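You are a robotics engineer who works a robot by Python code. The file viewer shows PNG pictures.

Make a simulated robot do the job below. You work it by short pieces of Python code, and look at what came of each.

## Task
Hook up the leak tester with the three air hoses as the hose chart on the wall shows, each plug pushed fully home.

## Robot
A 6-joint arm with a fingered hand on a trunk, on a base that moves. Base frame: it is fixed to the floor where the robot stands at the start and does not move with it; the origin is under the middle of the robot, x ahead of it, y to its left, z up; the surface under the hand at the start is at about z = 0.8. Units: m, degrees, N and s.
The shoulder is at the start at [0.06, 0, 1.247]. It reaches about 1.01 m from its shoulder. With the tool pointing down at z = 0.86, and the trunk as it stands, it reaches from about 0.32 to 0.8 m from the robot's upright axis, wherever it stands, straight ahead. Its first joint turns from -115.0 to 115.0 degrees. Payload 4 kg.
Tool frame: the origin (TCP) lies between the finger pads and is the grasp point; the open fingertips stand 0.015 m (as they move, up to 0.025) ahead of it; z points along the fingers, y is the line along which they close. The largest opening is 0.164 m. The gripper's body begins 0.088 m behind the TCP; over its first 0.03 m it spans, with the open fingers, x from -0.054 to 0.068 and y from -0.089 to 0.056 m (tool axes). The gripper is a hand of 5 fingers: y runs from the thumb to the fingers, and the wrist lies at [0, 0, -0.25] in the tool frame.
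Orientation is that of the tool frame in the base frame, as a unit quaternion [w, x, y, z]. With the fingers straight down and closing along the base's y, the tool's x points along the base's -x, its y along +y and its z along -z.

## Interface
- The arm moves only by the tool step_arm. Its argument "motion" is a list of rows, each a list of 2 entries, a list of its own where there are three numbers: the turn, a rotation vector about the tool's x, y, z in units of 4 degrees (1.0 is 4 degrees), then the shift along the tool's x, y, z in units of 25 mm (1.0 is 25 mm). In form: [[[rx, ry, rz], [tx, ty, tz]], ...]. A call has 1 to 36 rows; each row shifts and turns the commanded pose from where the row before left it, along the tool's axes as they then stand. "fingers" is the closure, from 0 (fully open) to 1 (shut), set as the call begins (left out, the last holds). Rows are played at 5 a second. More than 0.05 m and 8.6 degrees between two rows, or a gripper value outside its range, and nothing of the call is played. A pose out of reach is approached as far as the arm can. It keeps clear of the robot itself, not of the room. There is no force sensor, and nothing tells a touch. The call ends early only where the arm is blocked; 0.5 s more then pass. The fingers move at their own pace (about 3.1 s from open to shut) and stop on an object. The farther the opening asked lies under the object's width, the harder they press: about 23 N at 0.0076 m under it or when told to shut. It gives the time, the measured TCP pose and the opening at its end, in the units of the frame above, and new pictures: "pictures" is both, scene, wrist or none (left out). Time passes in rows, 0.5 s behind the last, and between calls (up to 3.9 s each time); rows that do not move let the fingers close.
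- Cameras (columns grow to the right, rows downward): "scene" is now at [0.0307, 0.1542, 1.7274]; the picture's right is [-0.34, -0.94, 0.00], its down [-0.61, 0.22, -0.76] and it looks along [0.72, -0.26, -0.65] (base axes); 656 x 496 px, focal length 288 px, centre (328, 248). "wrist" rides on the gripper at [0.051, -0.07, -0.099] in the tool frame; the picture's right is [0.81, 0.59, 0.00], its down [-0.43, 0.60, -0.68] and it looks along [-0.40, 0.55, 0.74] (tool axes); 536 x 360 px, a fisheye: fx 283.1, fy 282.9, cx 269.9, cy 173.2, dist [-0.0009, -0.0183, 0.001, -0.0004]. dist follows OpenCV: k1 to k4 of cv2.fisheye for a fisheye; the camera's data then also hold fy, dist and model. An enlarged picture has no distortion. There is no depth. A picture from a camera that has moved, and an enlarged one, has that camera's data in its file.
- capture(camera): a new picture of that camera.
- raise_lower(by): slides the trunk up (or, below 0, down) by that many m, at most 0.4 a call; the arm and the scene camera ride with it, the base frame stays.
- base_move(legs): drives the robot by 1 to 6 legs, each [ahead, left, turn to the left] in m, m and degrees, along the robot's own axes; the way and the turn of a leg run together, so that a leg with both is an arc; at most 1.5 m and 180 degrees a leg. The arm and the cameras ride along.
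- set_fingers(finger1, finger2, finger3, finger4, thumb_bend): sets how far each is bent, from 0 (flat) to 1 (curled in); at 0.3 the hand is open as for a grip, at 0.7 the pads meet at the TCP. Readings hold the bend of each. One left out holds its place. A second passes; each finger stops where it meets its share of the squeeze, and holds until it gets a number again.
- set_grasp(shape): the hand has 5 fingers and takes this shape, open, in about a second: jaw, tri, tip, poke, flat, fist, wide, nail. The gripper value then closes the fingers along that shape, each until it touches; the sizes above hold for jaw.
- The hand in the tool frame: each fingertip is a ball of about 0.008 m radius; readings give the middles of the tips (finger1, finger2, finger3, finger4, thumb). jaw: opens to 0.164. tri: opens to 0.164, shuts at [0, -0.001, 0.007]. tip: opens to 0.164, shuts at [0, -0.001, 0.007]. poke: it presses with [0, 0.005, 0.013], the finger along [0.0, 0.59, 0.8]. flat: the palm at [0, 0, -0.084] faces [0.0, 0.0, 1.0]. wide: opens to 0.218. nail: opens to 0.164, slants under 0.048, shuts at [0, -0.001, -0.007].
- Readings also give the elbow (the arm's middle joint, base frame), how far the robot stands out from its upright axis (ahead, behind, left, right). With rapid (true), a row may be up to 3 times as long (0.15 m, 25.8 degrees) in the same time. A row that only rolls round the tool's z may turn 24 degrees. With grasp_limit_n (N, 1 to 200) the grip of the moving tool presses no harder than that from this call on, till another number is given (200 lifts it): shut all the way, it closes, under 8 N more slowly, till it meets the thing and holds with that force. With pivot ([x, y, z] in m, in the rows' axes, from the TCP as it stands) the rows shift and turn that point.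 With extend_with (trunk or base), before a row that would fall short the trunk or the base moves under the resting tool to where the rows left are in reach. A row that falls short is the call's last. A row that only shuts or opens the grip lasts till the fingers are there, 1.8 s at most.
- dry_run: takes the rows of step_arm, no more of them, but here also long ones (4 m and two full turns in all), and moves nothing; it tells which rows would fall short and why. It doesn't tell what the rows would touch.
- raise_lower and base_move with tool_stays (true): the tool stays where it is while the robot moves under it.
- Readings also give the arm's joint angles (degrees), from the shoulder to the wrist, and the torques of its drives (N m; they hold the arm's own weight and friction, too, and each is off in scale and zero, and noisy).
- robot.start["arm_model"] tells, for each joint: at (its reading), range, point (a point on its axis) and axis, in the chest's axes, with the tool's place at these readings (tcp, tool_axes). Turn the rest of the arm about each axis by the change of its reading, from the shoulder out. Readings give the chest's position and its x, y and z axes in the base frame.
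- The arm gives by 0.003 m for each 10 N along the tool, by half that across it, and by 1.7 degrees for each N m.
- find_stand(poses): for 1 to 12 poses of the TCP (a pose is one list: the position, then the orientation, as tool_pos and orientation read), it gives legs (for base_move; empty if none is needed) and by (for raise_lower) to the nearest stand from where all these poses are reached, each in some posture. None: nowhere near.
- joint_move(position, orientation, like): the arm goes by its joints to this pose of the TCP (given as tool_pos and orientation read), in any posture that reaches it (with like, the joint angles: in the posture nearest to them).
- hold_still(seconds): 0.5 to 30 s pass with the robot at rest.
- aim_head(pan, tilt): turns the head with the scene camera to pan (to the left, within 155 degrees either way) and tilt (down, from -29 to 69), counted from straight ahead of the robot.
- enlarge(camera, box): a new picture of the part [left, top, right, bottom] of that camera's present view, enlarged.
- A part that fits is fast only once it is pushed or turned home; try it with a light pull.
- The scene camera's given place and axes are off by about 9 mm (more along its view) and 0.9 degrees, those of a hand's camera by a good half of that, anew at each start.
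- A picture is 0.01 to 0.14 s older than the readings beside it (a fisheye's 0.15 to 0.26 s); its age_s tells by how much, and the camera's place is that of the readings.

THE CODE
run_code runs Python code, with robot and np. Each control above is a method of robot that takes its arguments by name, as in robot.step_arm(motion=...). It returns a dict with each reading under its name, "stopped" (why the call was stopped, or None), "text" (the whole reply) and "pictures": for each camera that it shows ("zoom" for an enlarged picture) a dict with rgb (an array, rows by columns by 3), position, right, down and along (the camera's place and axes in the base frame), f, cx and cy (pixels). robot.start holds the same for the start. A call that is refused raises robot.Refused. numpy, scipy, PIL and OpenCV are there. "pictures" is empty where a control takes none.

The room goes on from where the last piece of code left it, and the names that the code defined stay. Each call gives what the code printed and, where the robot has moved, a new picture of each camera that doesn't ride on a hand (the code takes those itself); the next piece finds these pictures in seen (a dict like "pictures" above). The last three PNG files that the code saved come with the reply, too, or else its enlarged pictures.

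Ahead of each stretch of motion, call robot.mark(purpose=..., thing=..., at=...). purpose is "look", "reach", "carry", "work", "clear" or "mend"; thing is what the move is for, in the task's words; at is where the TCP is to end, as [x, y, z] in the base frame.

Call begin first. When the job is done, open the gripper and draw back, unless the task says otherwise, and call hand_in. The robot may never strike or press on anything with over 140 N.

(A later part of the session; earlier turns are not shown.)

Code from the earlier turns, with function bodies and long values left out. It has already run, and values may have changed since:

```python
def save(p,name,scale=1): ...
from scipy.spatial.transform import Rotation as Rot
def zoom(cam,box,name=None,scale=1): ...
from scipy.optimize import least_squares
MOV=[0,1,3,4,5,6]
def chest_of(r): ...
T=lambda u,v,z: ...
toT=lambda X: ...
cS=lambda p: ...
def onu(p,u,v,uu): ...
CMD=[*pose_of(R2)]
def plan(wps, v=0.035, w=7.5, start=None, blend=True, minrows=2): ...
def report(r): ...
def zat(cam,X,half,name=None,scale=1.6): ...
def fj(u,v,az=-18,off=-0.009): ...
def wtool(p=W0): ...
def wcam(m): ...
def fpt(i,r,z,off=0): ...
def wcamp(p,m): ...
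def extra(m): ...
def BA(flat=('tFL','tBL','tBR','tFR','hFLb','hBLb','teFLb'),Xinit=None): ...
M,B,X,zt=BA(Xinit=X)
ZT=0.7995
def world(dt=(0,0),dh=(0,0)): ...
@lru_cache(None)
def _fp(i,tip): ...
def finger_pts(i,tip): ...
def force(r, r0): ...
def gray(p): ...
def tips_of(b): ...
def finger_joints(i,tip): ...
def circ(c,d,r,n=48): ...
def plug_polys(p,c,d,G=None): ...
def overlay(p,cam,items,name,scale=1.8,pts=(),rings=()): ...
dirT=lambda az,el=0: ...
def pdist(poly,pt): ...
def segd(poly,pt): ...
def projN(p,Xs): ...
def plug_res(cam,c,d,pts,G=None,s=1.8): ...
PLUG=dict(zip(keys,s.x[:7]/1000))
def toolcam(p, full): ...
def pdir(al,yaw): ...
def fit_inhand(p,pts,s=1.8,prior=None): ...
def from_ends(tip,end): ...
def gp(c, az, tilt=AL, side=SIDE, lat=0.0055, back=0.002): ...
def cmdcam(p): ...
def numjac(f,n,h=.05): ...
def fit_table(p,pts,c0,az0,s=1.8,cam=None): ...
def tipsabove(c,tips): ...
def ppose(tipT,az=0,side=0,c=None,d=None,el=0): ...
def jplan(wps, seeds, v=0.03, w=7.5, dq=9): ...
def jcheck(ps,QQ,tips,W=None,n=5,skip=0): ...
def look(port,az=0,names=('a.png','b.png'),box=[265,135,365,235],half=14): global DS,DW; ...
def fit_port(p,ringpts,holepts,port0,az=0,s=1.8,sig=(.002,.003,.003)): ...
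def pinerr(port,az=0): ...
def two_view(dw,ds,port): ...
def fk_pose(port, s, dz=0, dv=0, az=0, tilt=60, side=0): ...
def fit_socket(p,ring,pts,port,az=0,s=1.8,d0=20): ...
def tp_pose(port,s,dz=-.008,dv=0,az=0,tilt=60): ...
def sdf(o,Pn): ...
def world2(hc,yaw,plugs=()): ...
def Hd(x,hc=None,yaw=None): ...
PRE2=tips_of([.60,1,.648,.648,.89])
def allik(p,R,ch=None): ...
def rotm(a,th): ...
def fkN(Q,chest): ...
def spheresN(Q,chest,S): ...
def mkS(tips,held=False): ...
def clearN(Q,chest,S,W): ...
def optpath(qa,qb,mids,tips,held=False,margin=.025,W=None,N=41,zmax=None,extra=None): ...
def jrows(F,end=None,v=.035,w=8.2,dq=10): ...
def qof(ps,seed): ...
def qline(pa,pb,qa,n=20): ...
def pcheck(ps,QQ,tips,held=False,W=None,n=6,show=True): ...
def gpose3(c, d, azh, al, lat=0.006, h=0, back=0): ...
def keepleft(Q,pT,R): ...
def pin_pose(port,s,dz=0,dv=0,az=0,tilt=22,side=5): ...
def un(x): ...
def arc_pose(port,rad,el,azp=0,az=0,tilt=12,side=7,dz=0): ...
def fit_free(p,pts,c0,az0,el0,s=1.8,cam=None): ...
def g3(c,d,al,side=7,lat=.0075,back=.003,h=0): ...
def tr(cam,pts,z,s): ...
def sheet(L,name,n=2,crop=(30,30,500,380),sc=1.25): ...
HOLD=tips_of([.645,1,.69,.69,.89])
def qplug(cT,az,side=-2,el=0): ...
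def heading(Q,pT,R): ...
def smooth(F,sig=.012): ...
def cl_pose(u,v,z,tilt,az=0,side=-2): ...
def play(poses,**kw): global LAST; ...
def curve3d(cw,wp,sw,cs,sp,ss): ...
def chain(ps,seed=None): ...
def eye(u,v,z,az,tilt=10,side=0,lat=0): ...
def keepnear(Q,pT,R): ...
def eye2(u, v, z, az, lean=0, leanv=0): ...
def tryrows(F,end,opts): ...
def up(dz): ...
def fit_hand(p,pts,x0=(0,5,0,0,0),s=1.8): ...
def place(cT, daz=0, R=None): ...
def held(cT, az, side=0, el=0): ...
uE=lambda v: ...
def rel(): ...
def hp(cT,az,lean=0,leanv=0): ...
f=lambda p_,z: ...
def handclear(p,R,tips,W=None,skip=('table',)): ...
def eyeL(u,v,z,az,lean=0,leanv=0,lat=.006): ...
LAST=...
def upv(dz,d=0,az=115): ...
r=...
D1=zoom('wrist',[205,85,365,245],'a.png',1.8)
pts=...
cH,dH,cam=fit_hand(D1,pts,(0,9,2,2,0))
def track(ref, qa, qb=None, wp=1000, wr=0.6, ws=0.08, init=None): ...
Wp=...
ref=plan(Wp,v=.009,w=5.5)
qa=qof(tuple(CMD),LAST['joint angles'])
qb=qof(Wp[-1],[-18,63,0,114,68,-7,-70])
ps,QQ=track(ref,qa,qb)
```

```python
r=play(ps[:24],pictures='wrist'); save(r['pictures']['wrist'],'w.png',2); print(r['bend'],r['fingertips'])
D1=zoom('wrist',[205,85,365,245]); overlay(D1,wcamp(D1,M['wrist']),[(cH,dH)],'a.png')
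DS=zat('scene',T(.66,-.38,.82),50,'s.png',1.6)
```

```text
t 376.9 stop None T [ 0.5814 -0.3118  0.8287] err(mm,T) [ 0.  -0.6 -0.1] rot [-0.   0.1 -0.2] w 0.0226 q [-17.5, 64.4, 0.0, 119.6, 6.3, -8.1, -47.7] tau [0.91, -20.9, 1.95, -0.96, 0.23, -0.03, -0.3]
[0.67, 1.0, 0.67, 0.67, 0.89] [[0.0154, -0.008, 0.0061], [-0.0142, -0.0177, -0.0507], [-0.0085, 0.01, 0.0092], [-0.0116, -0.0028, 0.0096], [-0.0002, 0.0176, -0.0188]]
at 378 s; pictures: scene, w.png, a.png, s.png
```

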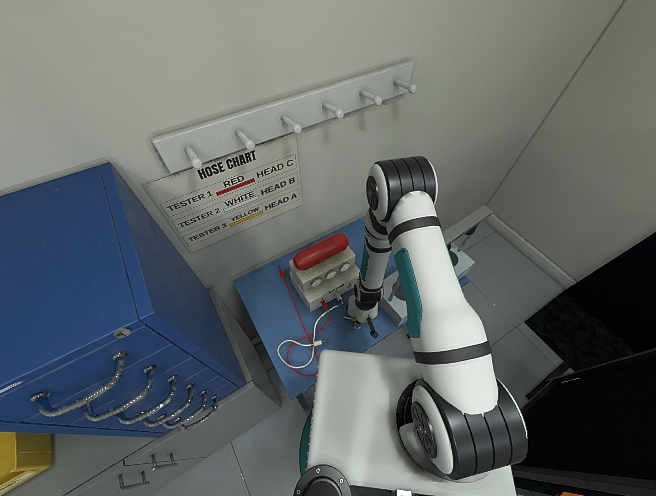

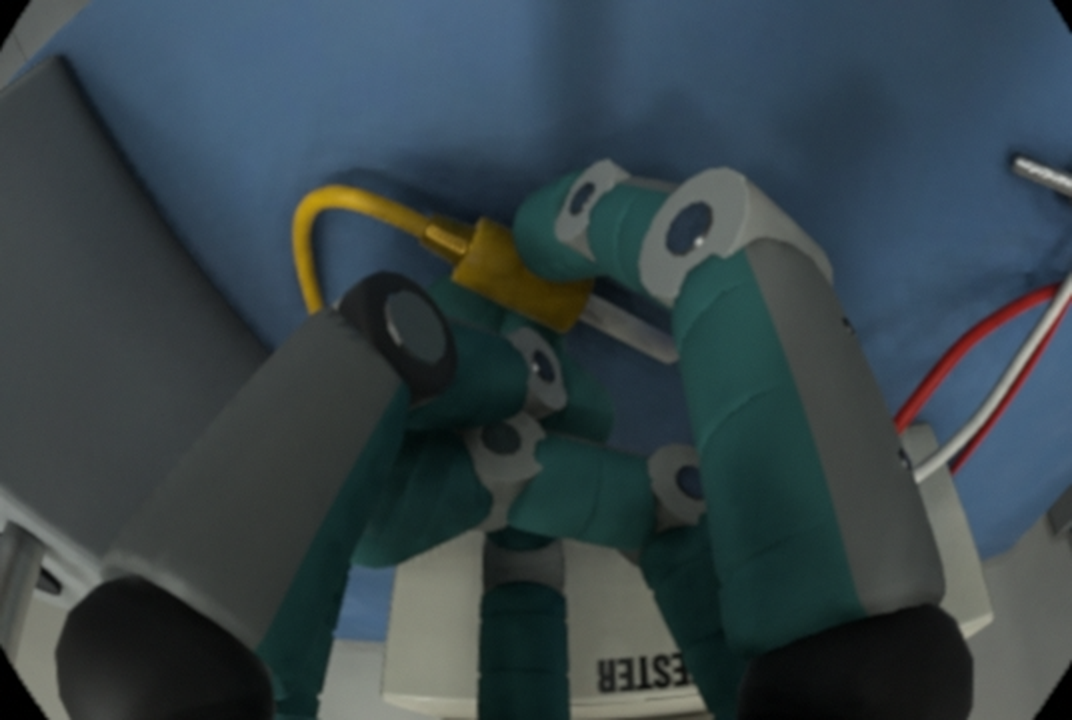

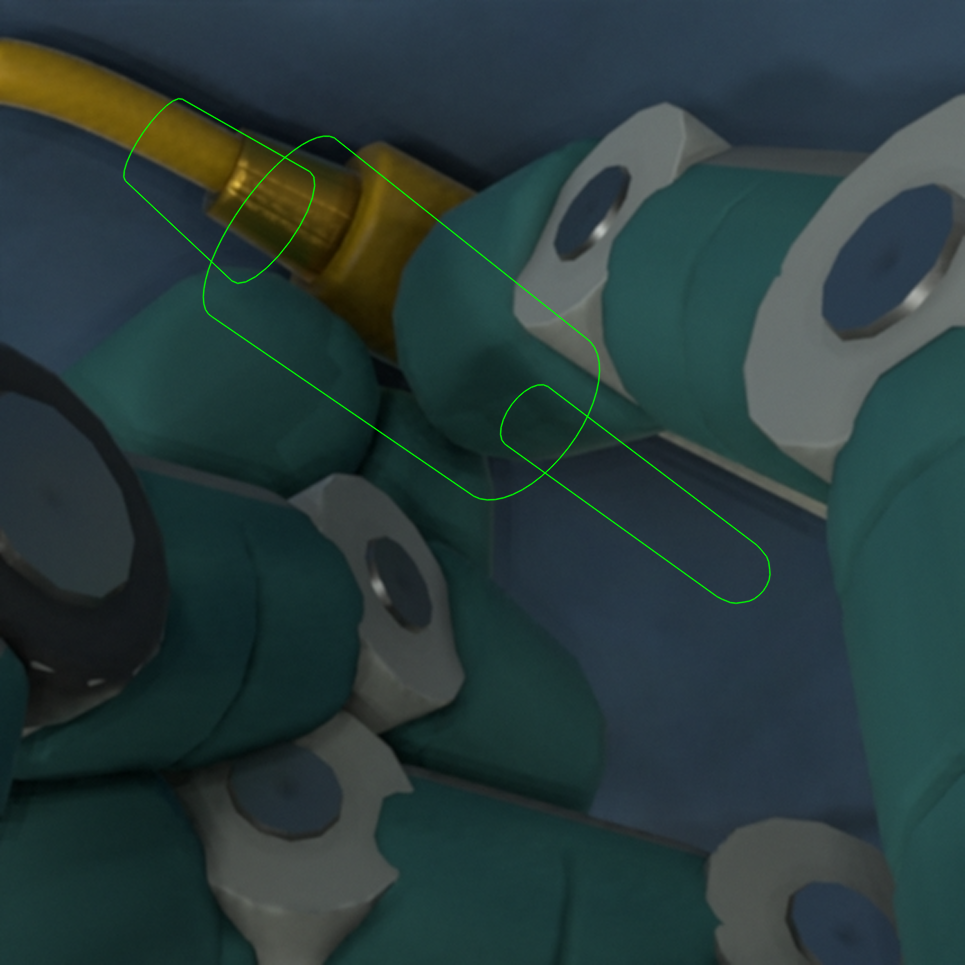

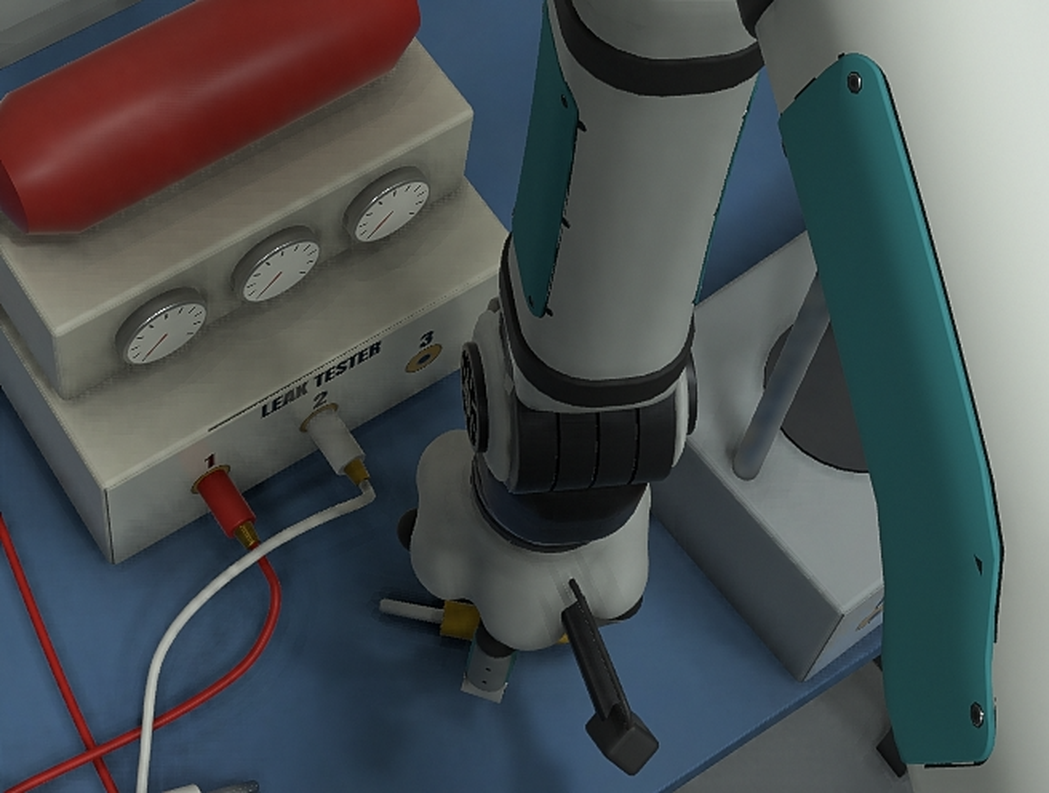

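```python
LAST=robot.set_fingers(finger1=.595,finger3=.645,finger4=.645); print(LAST['bend'])
D1=zoom('wrist',[205,65,385,245],'a.png',1.8)
```

```text
[0.59, 1.0, 0.64, 0.64, 0.89]
at 379 s; pictures: scene, a.png
```

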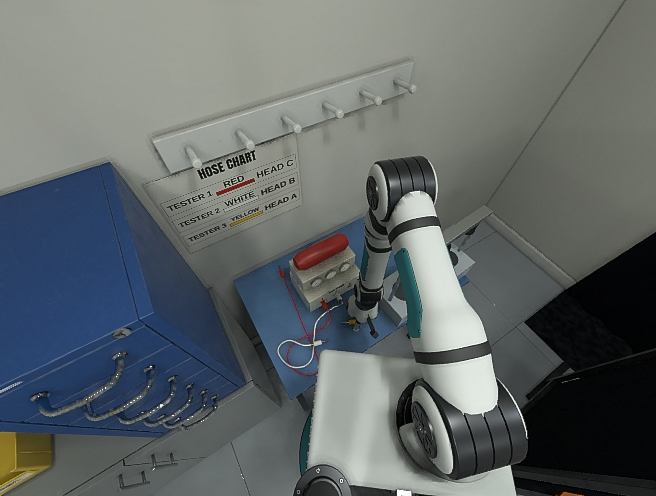

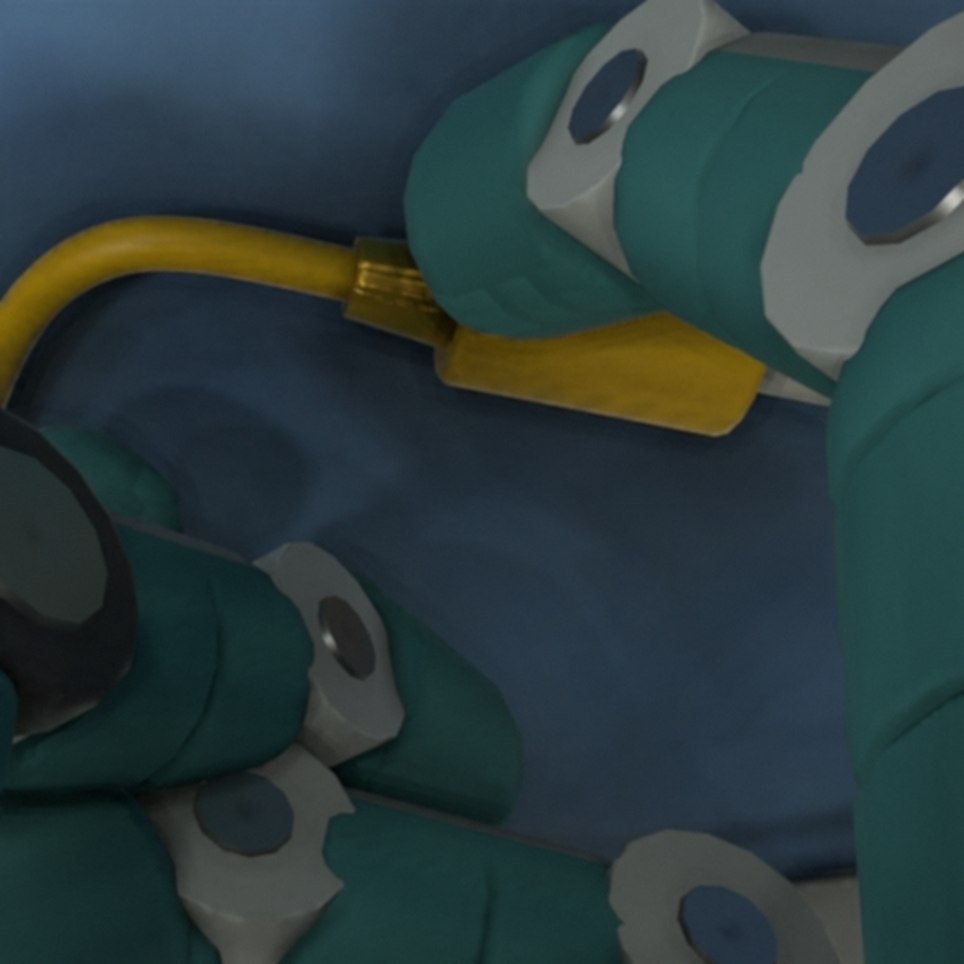

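```python
pts=dict(bar=[(437,360),(447,383),(580,410),(718,436),(745,415),(764,372)],pin=[(765,394),(820,405)],fer=[(358,240),(400,241),(346,315),(390,330),(430,343),(350,278)])
cY2,aY2=fit_table(D1,pts,(.58,-.29),55); overlay(D1,cmdcam(D1),[(T(*cY2,ZT+PLUG['br']),dirT(aY2))],'a.png')
DS=zat('scene',T(.585,-.28,.81),18); overlay(DS,cS(DS),[(T(*cY2,ZT+PLUG['br']),dirT(aY2))],'s.png',scale=1.6)
print([toT(CMD[0]+CMD[1]@np.array(LAST['fingertips'][i])).round(4) for i in(0,2,3)])
```

```text
table fit [ 583.9 -283.4   53.3] maxres 13.4
[array([ 0.563 , -0.2879,  0.8199]), array([ 0.6021, -0.3163,  0.8235]), array([ 0.5829, -0.3315,  0.8233])]
at 379 s; pictures: a.png, s.png
```

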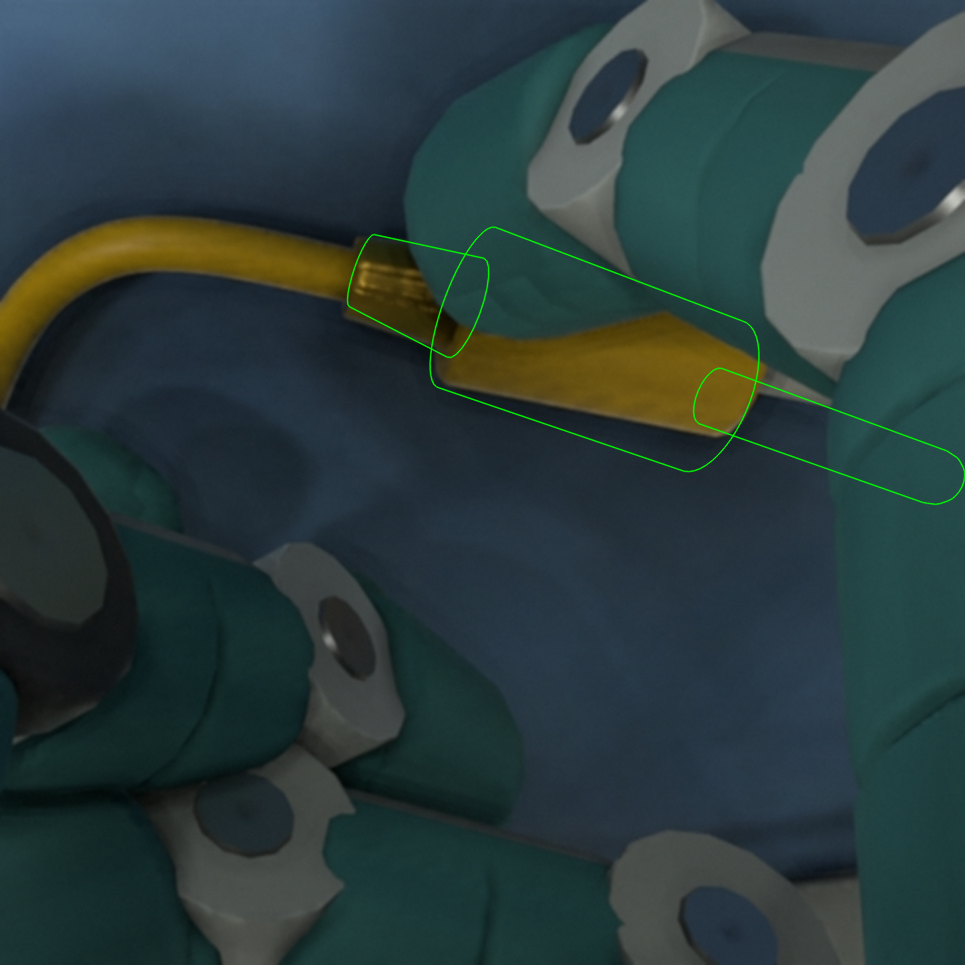

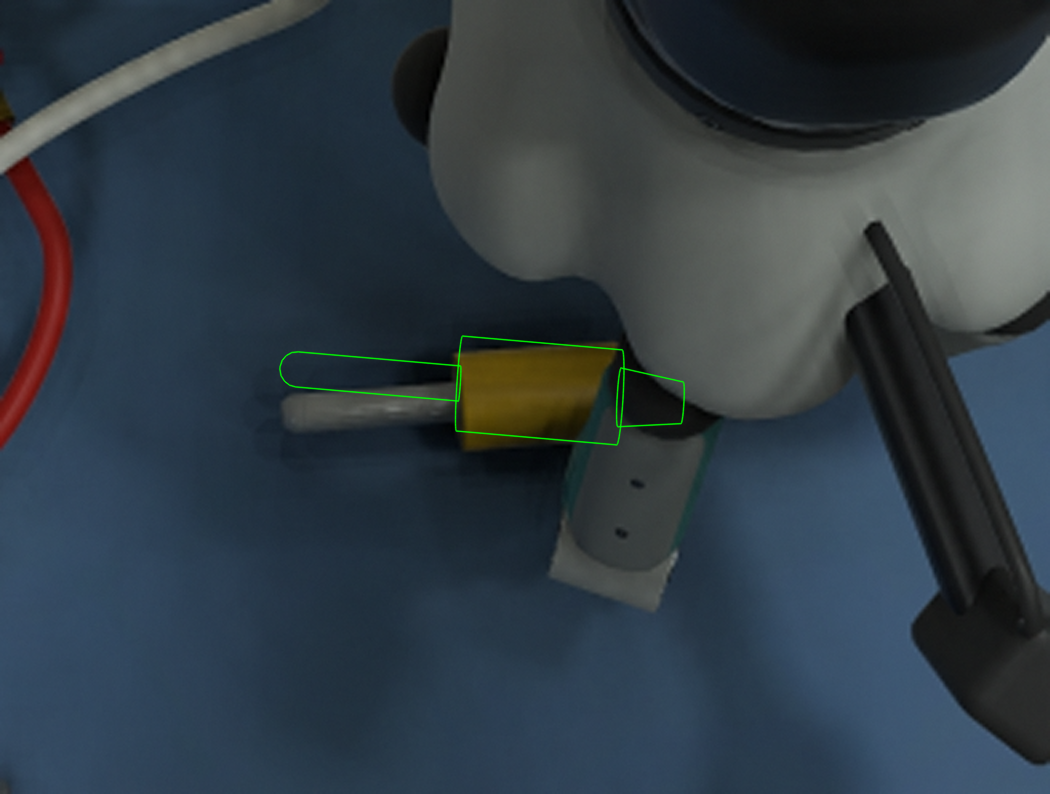

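```python
cY2,aY2=fit_table(D1,pts,(.582,-.282),63)
gY=gp((*cY2,ZT+.0092),aY2-6,tilt=3,side=0,lat=.007,back=.0005)
gm=(gY[0]+np.array([0,0,.013]),gY[1])
ps=plan([gm,gY],v=.009,w=6,blend=False); QQ=chain(ps); ok=pcheck(ps,QQ,PRE2); print(QQ.round(0))
if ok and abs(aY2-63)<4:
    robot.mark(purpose='mend',thing='yellow hose plug: grip it anew',at=gY[0].tolist())
    r=play(ps,grasp_limit_n=8); print(r['bend'])
    D1=zoom('wrist',[205,85,365,245]); overlay(D1,cmdcam(D1),[(T(*cY2,ZT+PLUG['br']),dirT(aY2))],'a.png')
```

```text
table fit [ 581.3 -282.3   62.3] maxres 1.8
7 rows [('f4/table', (1, 6)), ('f3/plug2', (17, 6)), ('f4/head', (38, 0)), ('f4/postL', (48, 0)), ('f3/tlow', (55, 5)), ('f3/plug1', (57, 6))]
qmin [-19.  64.   0. 116. -39.  -8. -46.] qmax [-18.  67.   0. 119.   4.  -5. -18.]
[[0.582, -0.309, 0.829], [0.586, -0.289, 0.829], [0.587, -0.287, 0.815]]
every row is in reach
[[-18.  64.   0. 119.   4.  -8. -46.]
 [-18.  64.   0. 119.  -3.  -7. -43.]
 [-18.  64.   0. 119. -16.  -6. -35.]
 [-19.  65.   0. 118. -34.  -5. -22.]
 [-19.  65.   0. 117. -39.  -5. -18.]
 [-19.  66.   0. 117. -37.  -5. -20.]
 [-19.  67.   0. 116. -37.  -5. -20.]]
t 380.8 stop None T [ 0.5885 -0.2883  0.8159] err(mm,T) [ 1.9 -1.5  0.4] rot [ 0.1 -0.1 -0.4] w 0.0314 q [-18.7, 66.5, 0.0, 116.5, -37.0, -5.0, -20.0] tau [0.81, -18.76, 2.0, -1.65, 0.05, 0.11, -0.21]
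[0.59, 1.0, 0.64, 0.64, 0.88]
at 381 s; pictures: scene, a.png
```

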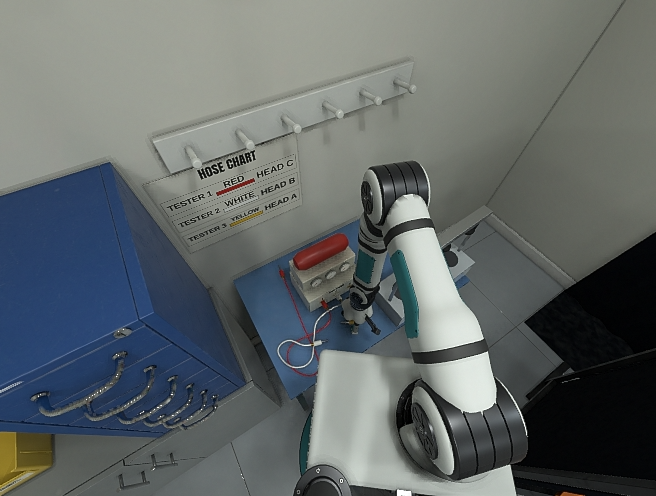

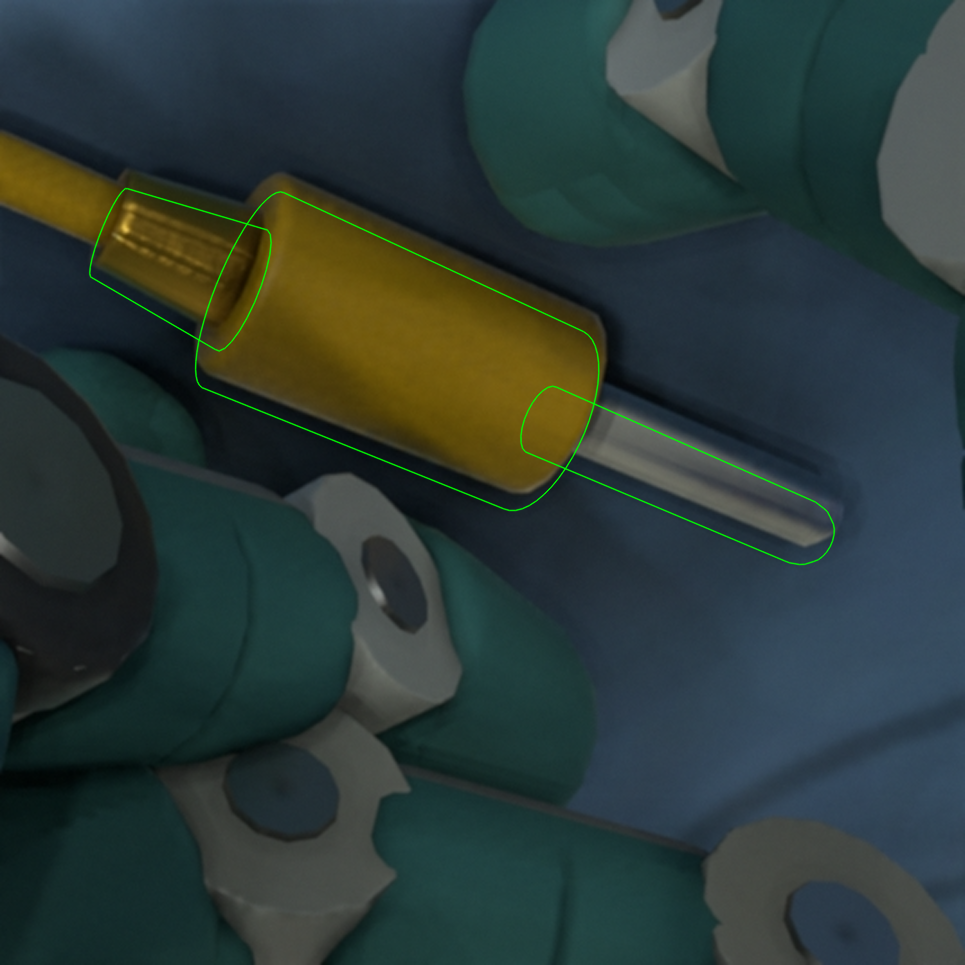

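```python
LAST=robot.set_fingers(finger1=.648,finger3=.697,finger4=.697); print(LAST['bend'],LAST['fingertips']); report(LAST)
zs=ZT+.0098
Wp=[gp((.584,-.305,zs),30,tilt=3,side=0,lat=.007,back=0),gp((.60,-.336,zs),2,tilt=3,side=0,lat=.007,back=0)]
ps=plan(Wp,v=.008,w=6); QQ=chain(ps); ok=pcheck(ps,QQ,HOLD); print(QQ[::2].round(0))
if ok:
    robot.mark(purpose='carry',thing='yellow hose plug to tester port 3',at=T(.65,-.347,.845).tolist())
    r=play(ps); print(r['bend'],r['fingertips'])
    D1=zoom('wrist',[205,85,365,245],'a.png',1.8)
```

```text
[0.6, 1.0, 0.65, 0.66, 0.89] [[0.0282, -0.0098, 0.007], [-0.0142, -0.0177, -0.0507], [-0.0102, 0.0142, 0.0075], [-0.0164, -0.0054, 0.0067], [0.0004, 0.0172, -0.0171]]
t 382.0 stop None T [ 0.5887 -0.2885  0.8161] err(mm,T) [ 2.  -1.7  0.6] rot [ 0.1 -0.1 -0.4] w 0.0306 q [-18.7, 66.4, 0.0, 116.5, -37.1, -4.9, -19.8] tau [0.76, -18.93, 1.99, -1.19, 0.15, 0.15, -0.27]
12 rows [('f4/table', (1, 0)), ('f3/head', (15, 11)), ('fore/bar', (18, 11)), ('palm/postL', (18, 11)), ('f3/plug2', (25, 0)), ('f4/discA', (50, 11))]
qmin [-19.  67.   0. 113. -37.  -5. -19.] qmax [-13.  67.   0. 116. -29.  -3.  21.]
[[0.587, -0.288, 0.816], [0.587, -0.302, 0.816], [0.59, -0.318, 0.816], [0.597, -0.337, 0.816]]
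every row is in reach
[[-19.  67.   0. 116. -37.  -5. -19.]
 [-18.  67.   0. 116. -33.  -5. -14.]
 [-16.  67.   0. 116. -30.  -5.  -8.]
 [-15.  67.   0. 115. -29.  -5.   0.]
 [-14.  67.   0. 114. -29.  -4.  10.]
 [-13.  67.   0. 113. -29.  -3.  19.]]
t 385.0 stop None T [ 0.5997 -0.3439  0.8167] err(mm,T) [-0.2 -0.9  0.6] rot [0.1 0.2 0. ] w 0.0317 q [-12.6, 66.7, 0.0, 113.2, -28.8, -2.9, 19.7] tau [2.03, -20.28, 2.0, -2.6, 0.12, -0.06, -0.25]
[0.59, 1.0, 0.66, 0.67, 0.88] [[0.0282, -0.0098, 0.007], [-0.0142, -0.0177, -0.0507], [-0.0074, 0.0131, 0.0065], [-0.0135, -0.0039, 0.0054], [-0.0009, 0.0168, -0.0186]]
at 385 s; pictures: scene, a.png
```

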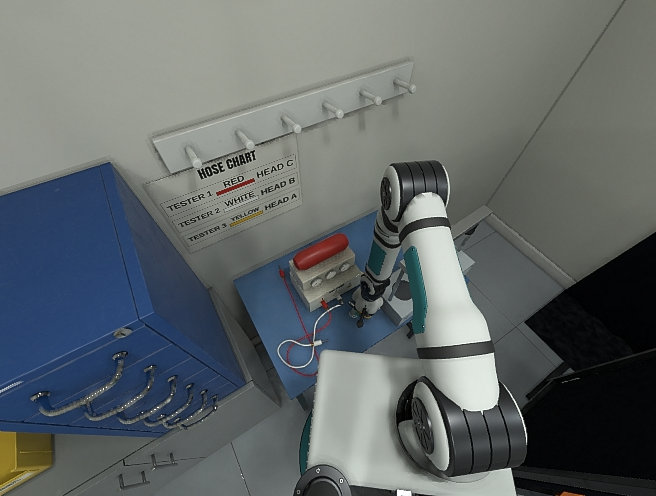

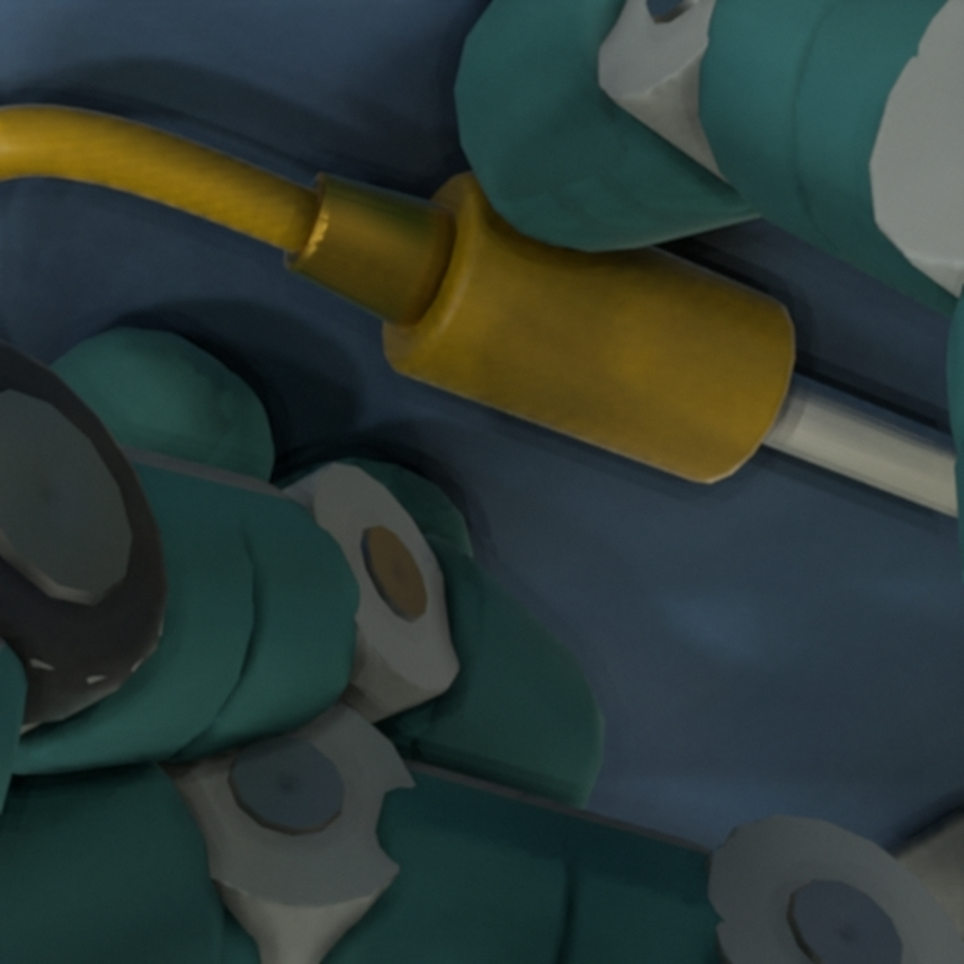

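```python
pts=dict(bar=[(384,340),(392,368),(550,425),(705,483),(740,470),(780,405),(795,345),(785,308),(700,263),(462,174)],pin=[(800,378),(870,400),(940,422),(770,445),(860,480),(950,515)],fer=[(320,174),(380,188),(430,201),(286,265),(335,293),(380,317)])
cY2,aY2=fit_table(D1,pts,(.61,-.325),12)
print([toT(CMD[0]+CMD[1]@np.array(LAST['fingertips'][i])).round(4) for i in(0,2,3)])
gY=gp((*cY2,ZT+.0108),aY2-3,tilt=1.5,side=0,lat=.0075,back=.001); print(toT(gY[0]),toT(CMD[0]))
ps=plan([(CMD[0]+np.array([0,0,.002]),CMD[1]),gY],v=.008,w=6,blend=False); QQ=chain(ps); ok=pcheck(ps,QQ,PRE2); print(QQ.round(0))
```

```text
table fit [ 611.2 -325.7   11.4] maxres 6.3
[array([ 0.5986, -0.3132,  0.8091]), array([ 0.6108, -0.3537,  0.8101]), array([ 0.5927, -0.3549,  0.8103])]
[ 0.6111 -0.3333  0.8171] [ 0.5999 -0.343   0.8161]
4 rows [('f4/table', (3, 3)), ('f3/head', (11, 0)), ('fore/bar', (19, 0)), ('palm/postL', (19, 0)), ('f2/plug2', (38, 3)), ('f2/tlow', (42, 3))]
qmin [ -15.   67.    0.  111. -132.   -3.   23.] qmax [-13.  67.   0. 113. -32.  -1. 119.]
[[0.6, -0.343, 0.818], [0.611, -0.333, 0.817]]
every row is in reach
[[ -13.   67.    0.  113.  -32.   -3.   23.]
 [ -14.   67.    0.  112.  -48.   -2.   38.]
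 [ -15.   67.    0.  111. -101.   -1.   88.]
 [ -15.   67.    0.  111. -132.   -1.  119.]]
at 385 s; pictures: scene
```

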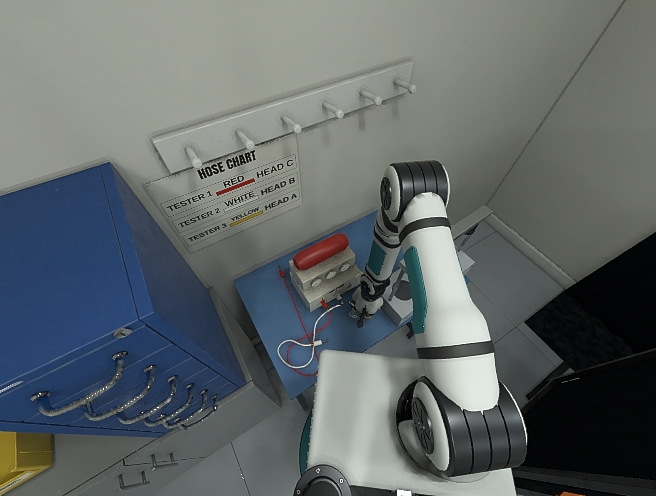

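```python
gY=gp((*cY2,ZT+.0109),aY2-3,tilt=3.5,side=-1.3,lat=.0075,back=.001)
ps=plan([(CMD[0]+np.array([0,0,.002]),CMD[1]),gY],v=.008,w=6,blend=False); QQ=chain(ps); ok=pcheck(ps,QQ,PRE2,show=False); print(QQ.round(0))
if ok:
    r0=play(ps,grasp_limit_n=12); print(r0['bend'])
    LAST=robot.set_fingers(finger1=.652,finger3=.70,finger4=.70); print(LAST['bend'],LAST['fingertips']); report(LAST)
    D1=zoom('wrist',[205,85,365,245],'a.png',1.8)
```

```text
4 rows [('f1/table', (2, 3)), ('f3/head', (12, 0)), ('fore/bar', (19, 0)), ('palm/postL', (19, 0)), ('f2/plug2', (38, 3)), ('f2/tlow', (45, 3))]
qmin [-15.  67.   0. 113. -30.  -3.   0.] qmax [-13.  67.   0. 113. -13.  -3.  21.]
every row is in reach
[[-13.  67.   0. 113. -30.  -3.  21.]
 [-14.  67.   0. 113. -22.  -3.  12.]
 [-15.  67.   0. 113. -16.  -3.   4.]
 [-15.  67.   0. 113. -13.  -3.   0.]]
t 386.2 stop None T [ 0.6119 -0.335   0.8182] err(mm,T) [ 1.  -1.7  0.8] rot [ 0.2 -0.2 -0. ] w 0.0312 q [-14.8, 66.6, 0.0, 112.9, -16.5, -3.6, 3.1] tau [1.66, -21.21, 2.08, -1.69, 0.07, 0.06, -0.22]
[0.59, 1.0, 0.66, 0.66, 0.87]
[0.62, 1.0, 0.69, 0.69, 0.89] [[0.0228, -0.0088, 0.0078], [-0.0142, -0.0177, -0.0507], [-0.0049, 0.0095, 0.0074], [-0.0078, -0.0035, 0.0073], [0.0004, 0.0184, -0.0186]]
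t 387.5 stop None T [ 0.612  -0.3345  0.8173] err(mm,T) [ 1.2 -1.2 -0.1] rot [ 0.2 -0.2 -0.1] w 0.0288 q [-14.7, 66.6, 0.0, 113.0, -17.3, -3.6, 4.0] tau [1.66, -20.62, 2.09, -1.83, 0.06, 0.17, -0.24]
at 387 s; pictures: scene, a.png
```

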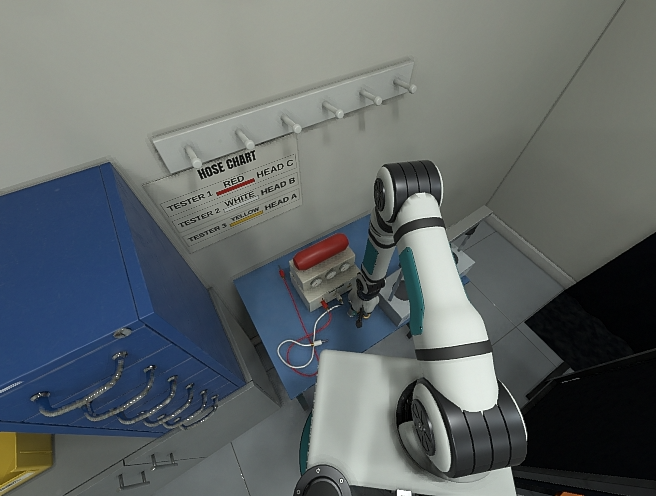

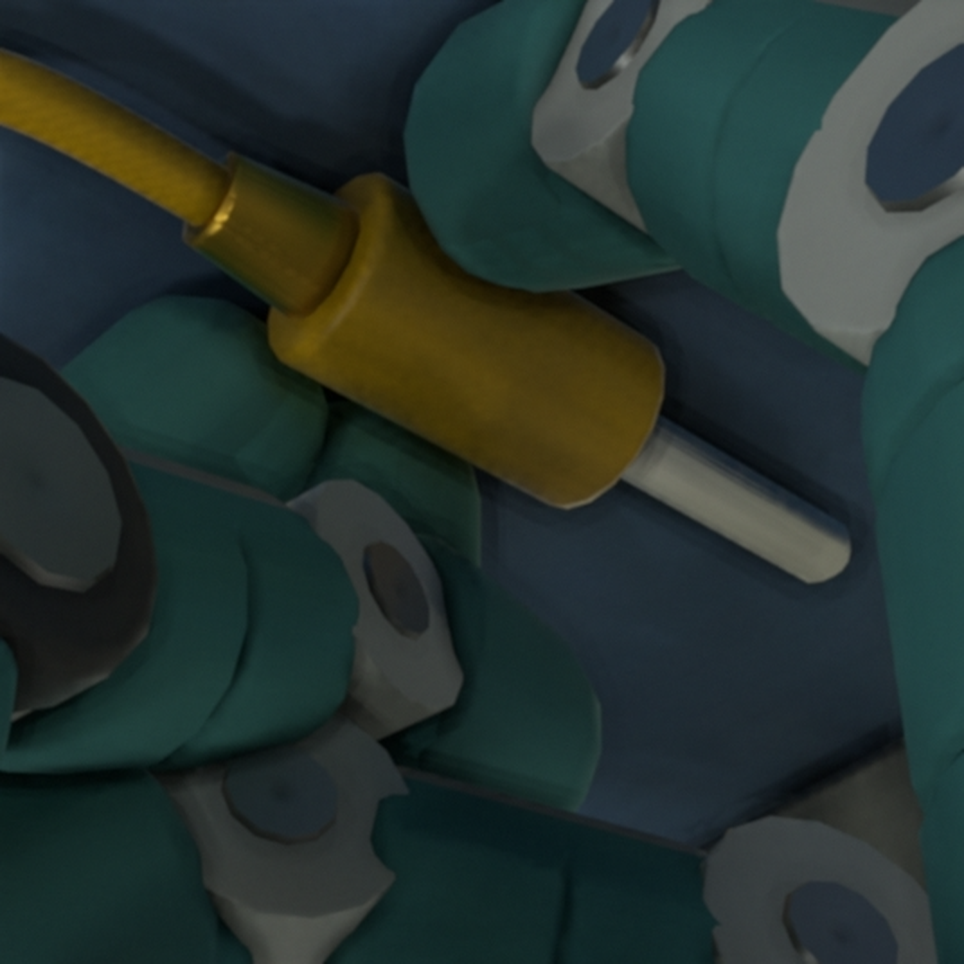

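```python
pts=dict(bar=[(378,173),(400,185),(268,335),(280,362),(420,435),(565,506),(600,495),(645,440),(664,380),(655,348),(600,308),(345,182)],pin=[(672,418),(760,468),(840,518),(628,485),(715,532),(805,582),(848,562)],fer=[(236,155),(290,177),(330,195),(184,238),(230,275),(275,306)])
cH,dH,cam=fit_hand(D1,pts,(3,9,3,3,0)); rel(); print(toT(CMD[0]+CMD[1]@cH), toT(CMD[1]@dH))
```

```text
fwd,left,out(mm),alpha,yaw [ 4.6 10.6  2.2  4.2 -1. ] sd [0.2 0.2 0.4 0.5 0.3] maxres 3.9
0 axial -6.2 lat 13.7 out -0.7 dist 13.7
2 axial 3.2 lat -18.1 out -1.8 dist 18.2
3 axial -10.1 lat -17.1 out -1.0 dist 17.2
4 axial 11.3 lat -15.7 out -28.4 dist 32.5
[ 0.6144 -0.3222  0.8084] [ 0.9916  0.1285 -0.0126]
at 387 s; pictures: none, as the robot has not moved
```

```python
robot.mark(purpose='carry',thing='yellow hose plug to tester port 3',at=T(.65,-.347,.845).tolist())
r=play([up(d_) for d_ in (.0007,.0007,.0015,.0015,.003,.005)]); print(r['bend'],r['fingertips'])
D1=zoom('wrist',[205,85,365,245]); overlay(D1,wcamp(D1,M['wrist']),[(cH,dH)],'a.png')
```

```text
t 389.2 stop None T [ 0.6121 -0.335   0.8218] err(mm,T) [ 1.2 -1.8 -0.6] rot [ 0.  -0.2 -0.1] w 0.0287 q [-14.8, 65.9, 0.0, 113.4, -17.1, -3.4, 3.8] tau [1.77, -21.89, 2.0, -2.13, 0.12, 0.18, -0.24]
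[0.62, 1.0, 0.69, 0.69, 0.86] [[0.0214, -0.0098, 0.0091], [-0.0142, -0.0177, -0.0507], [-0.0049, 0.0095, 0.0074], [-0.0078, -0.0038, 0.0077], [0.0005, 0.017, -0.0185]]
at 389 s; pictures: scene, a.png
```

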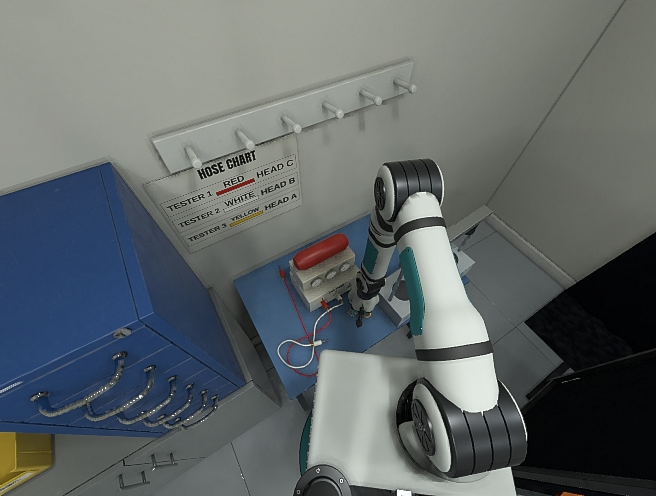

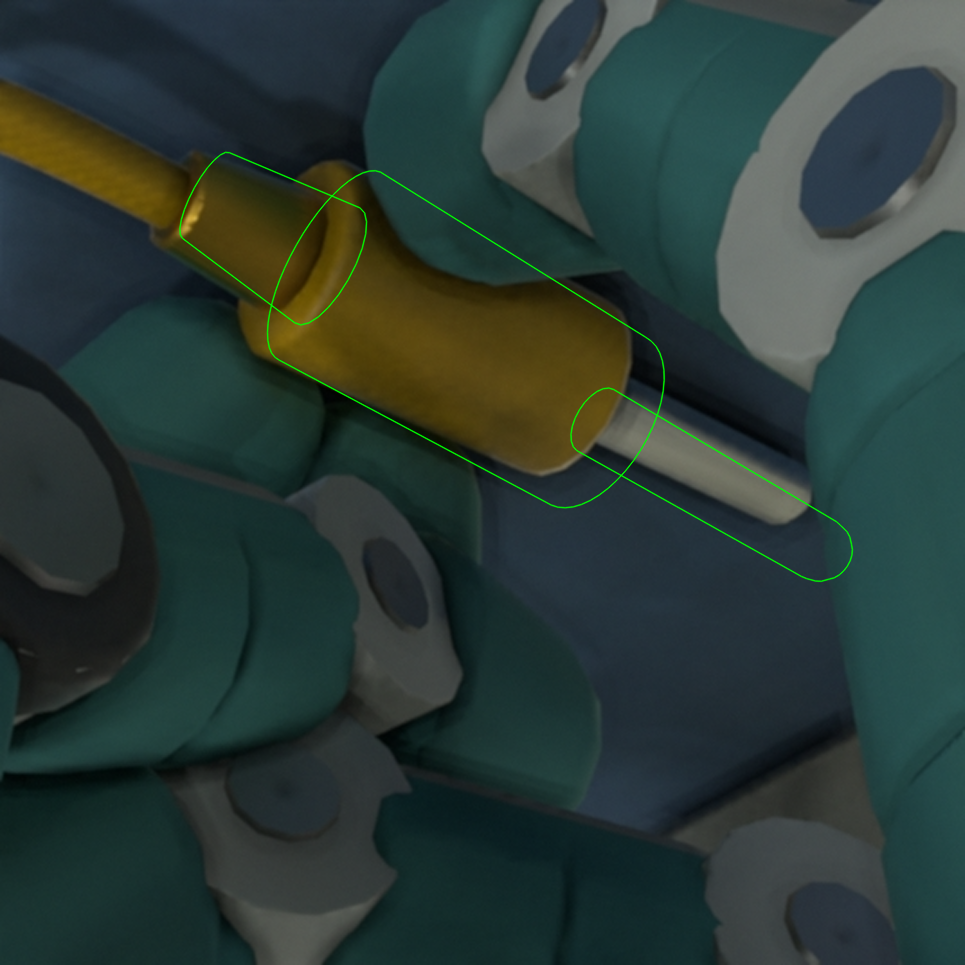

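```python
save(D1,'b.png',1.8)
pts=dict(bar=[(335,160),(358,166),(238,325),(255,357),(400,420),(535,474),(570,463),(615,405),(630,345),(620,308),(590,288),(305,170)],pin=[(645,385),(720,425),(800,468),(597,450),(690,490),(772,524),(808,508)],fer=[(200,153),(250,170),(290,182),(150,238),(195,270),(238,298)])
cH,dH,cam=fit_hand(D1,pts,(2,9,3,5,0)); rel(); print(toT(CMD[0]+CMD[1]@cH), toT(CMD[1]@dH)); overlay(D1,cam,[(cH,dH)],'a.png')
```

```text
fwd,left,out(mm),alpha,yaw [ 2.1  9.9  3.8 10.3 -0.5] sd [0.2 0.3 0.5 0.5 0.3] maxres 4.4
0 axial -5.1 lat 13.4 out -0.6 dist 13.4
2 axial 4.9 lat -17.5 out -4.1 dist 18.0
3 axial -8.4 lat -16.2 out -1.4 dist 16.3
4 axial 8.9 lat -14.6 out -30.7 dist 34.5
[ 0.6122 -0.3232  0.8117] [ 0.9838  0.1346 -0.1181]
at 389 s; pictures: b.png, a.png
```

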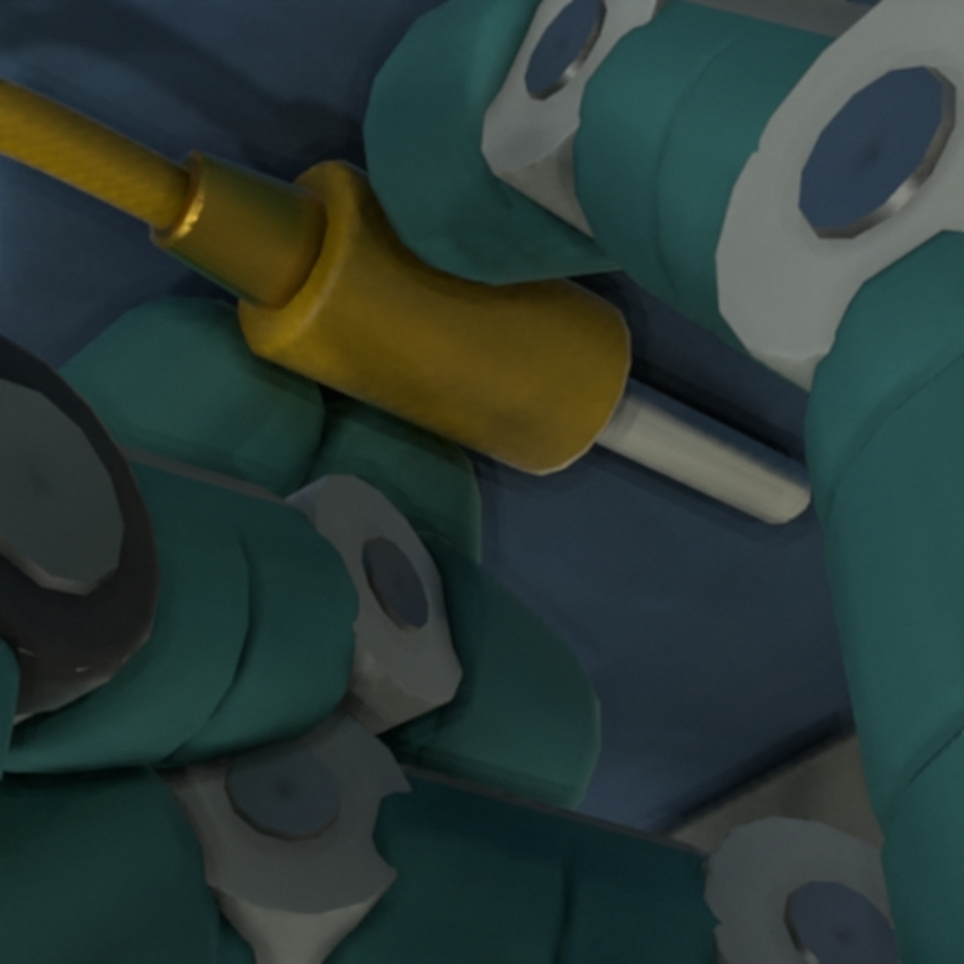

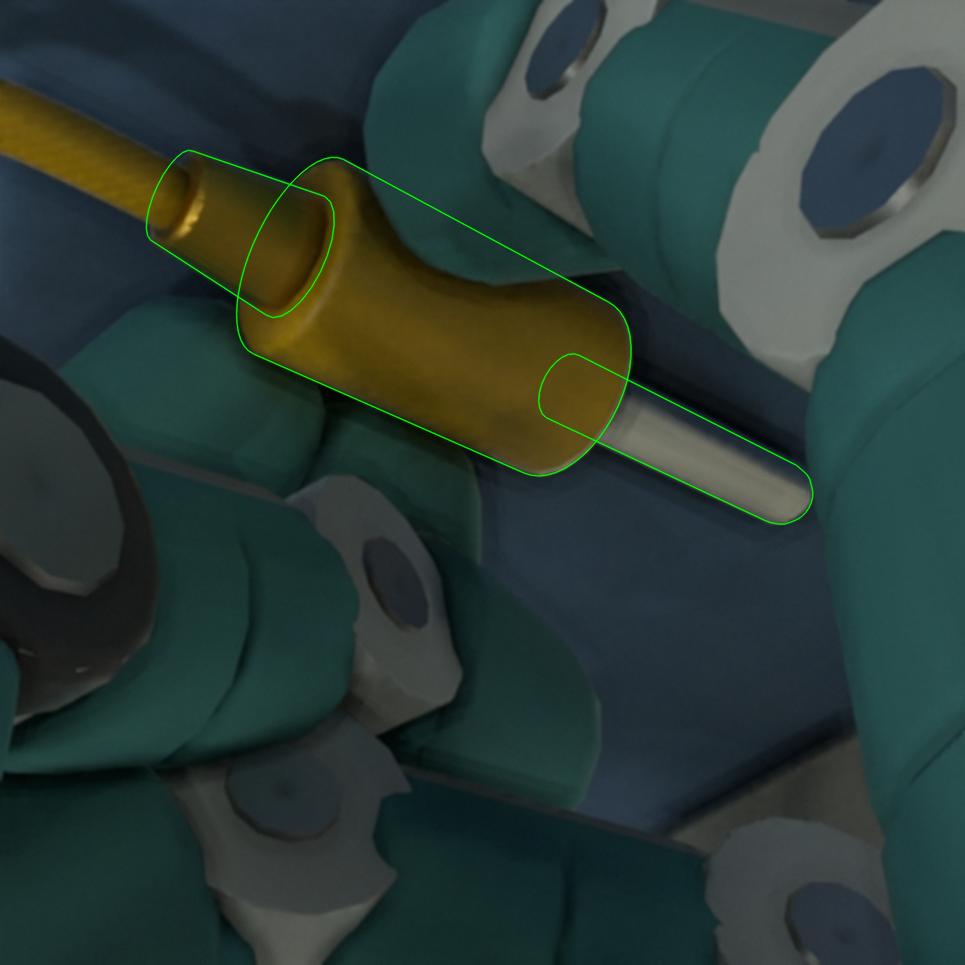

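```python
r=play([up(-.003),up(-.0052),up(-.0052)]); print(r['bend'],r['fingertips'])
LAST=robot.set_fingers(finger3=.73); print(LAST['bend'],LAST['fingertips']); report(LAST)
D1=zoom('wrist',[205,85,365,245],'a.png',1.8)
```

```text
t 390.6 stop None T [ 0.6103 -0.3328  0.8178] err(mm,T) [-0.5  0.4  0.6] rot [ 0.3 -0.3 -0. ] w 0.0284 q [-14.7, 66.4, 0.0, 113.1, -18.4, -3.5, 5.0] tau [1.82, -18.26, 2.05, -1.33, 0.05, 0.32, -0.25]
[0.63, 1.0, 0.68, 0.69, 0.89] [[0.019, -0.0101, 0.009], [-0.0142, -0.0177, -0.0507], [-0.0052, 0.0084, 0.0078], [-0.0089, -0.0032, 0.0073], [0.0, 0.0178, -0.019]]
[0.63, 1.0, 0.69, 0.69, 0.88] [[0.019, -0.0101, 0.009], [-0.0142, -0.0177, -0.0507], [-0.0051, 0.0081, 0.007], [-0.0094, -0.0039, 0.0072], [0.0, 0.0178, -0.019]]
t 391.6 stop None T [ 0.6103 -0.3327  0.8177] err(mm,T) [-0.6  0.5  0.5] rot [ 0.3 -0.3 -0.1] w 0.0282 q [-14.7, 66.4, 0.0, 113.1, -18.6, -3.5, 5.3] tau [1.75, -17.84, 2.06, -1.34, 0.11, 0.36, -0.28]
at 392 s; pictures: scene, a.png
```

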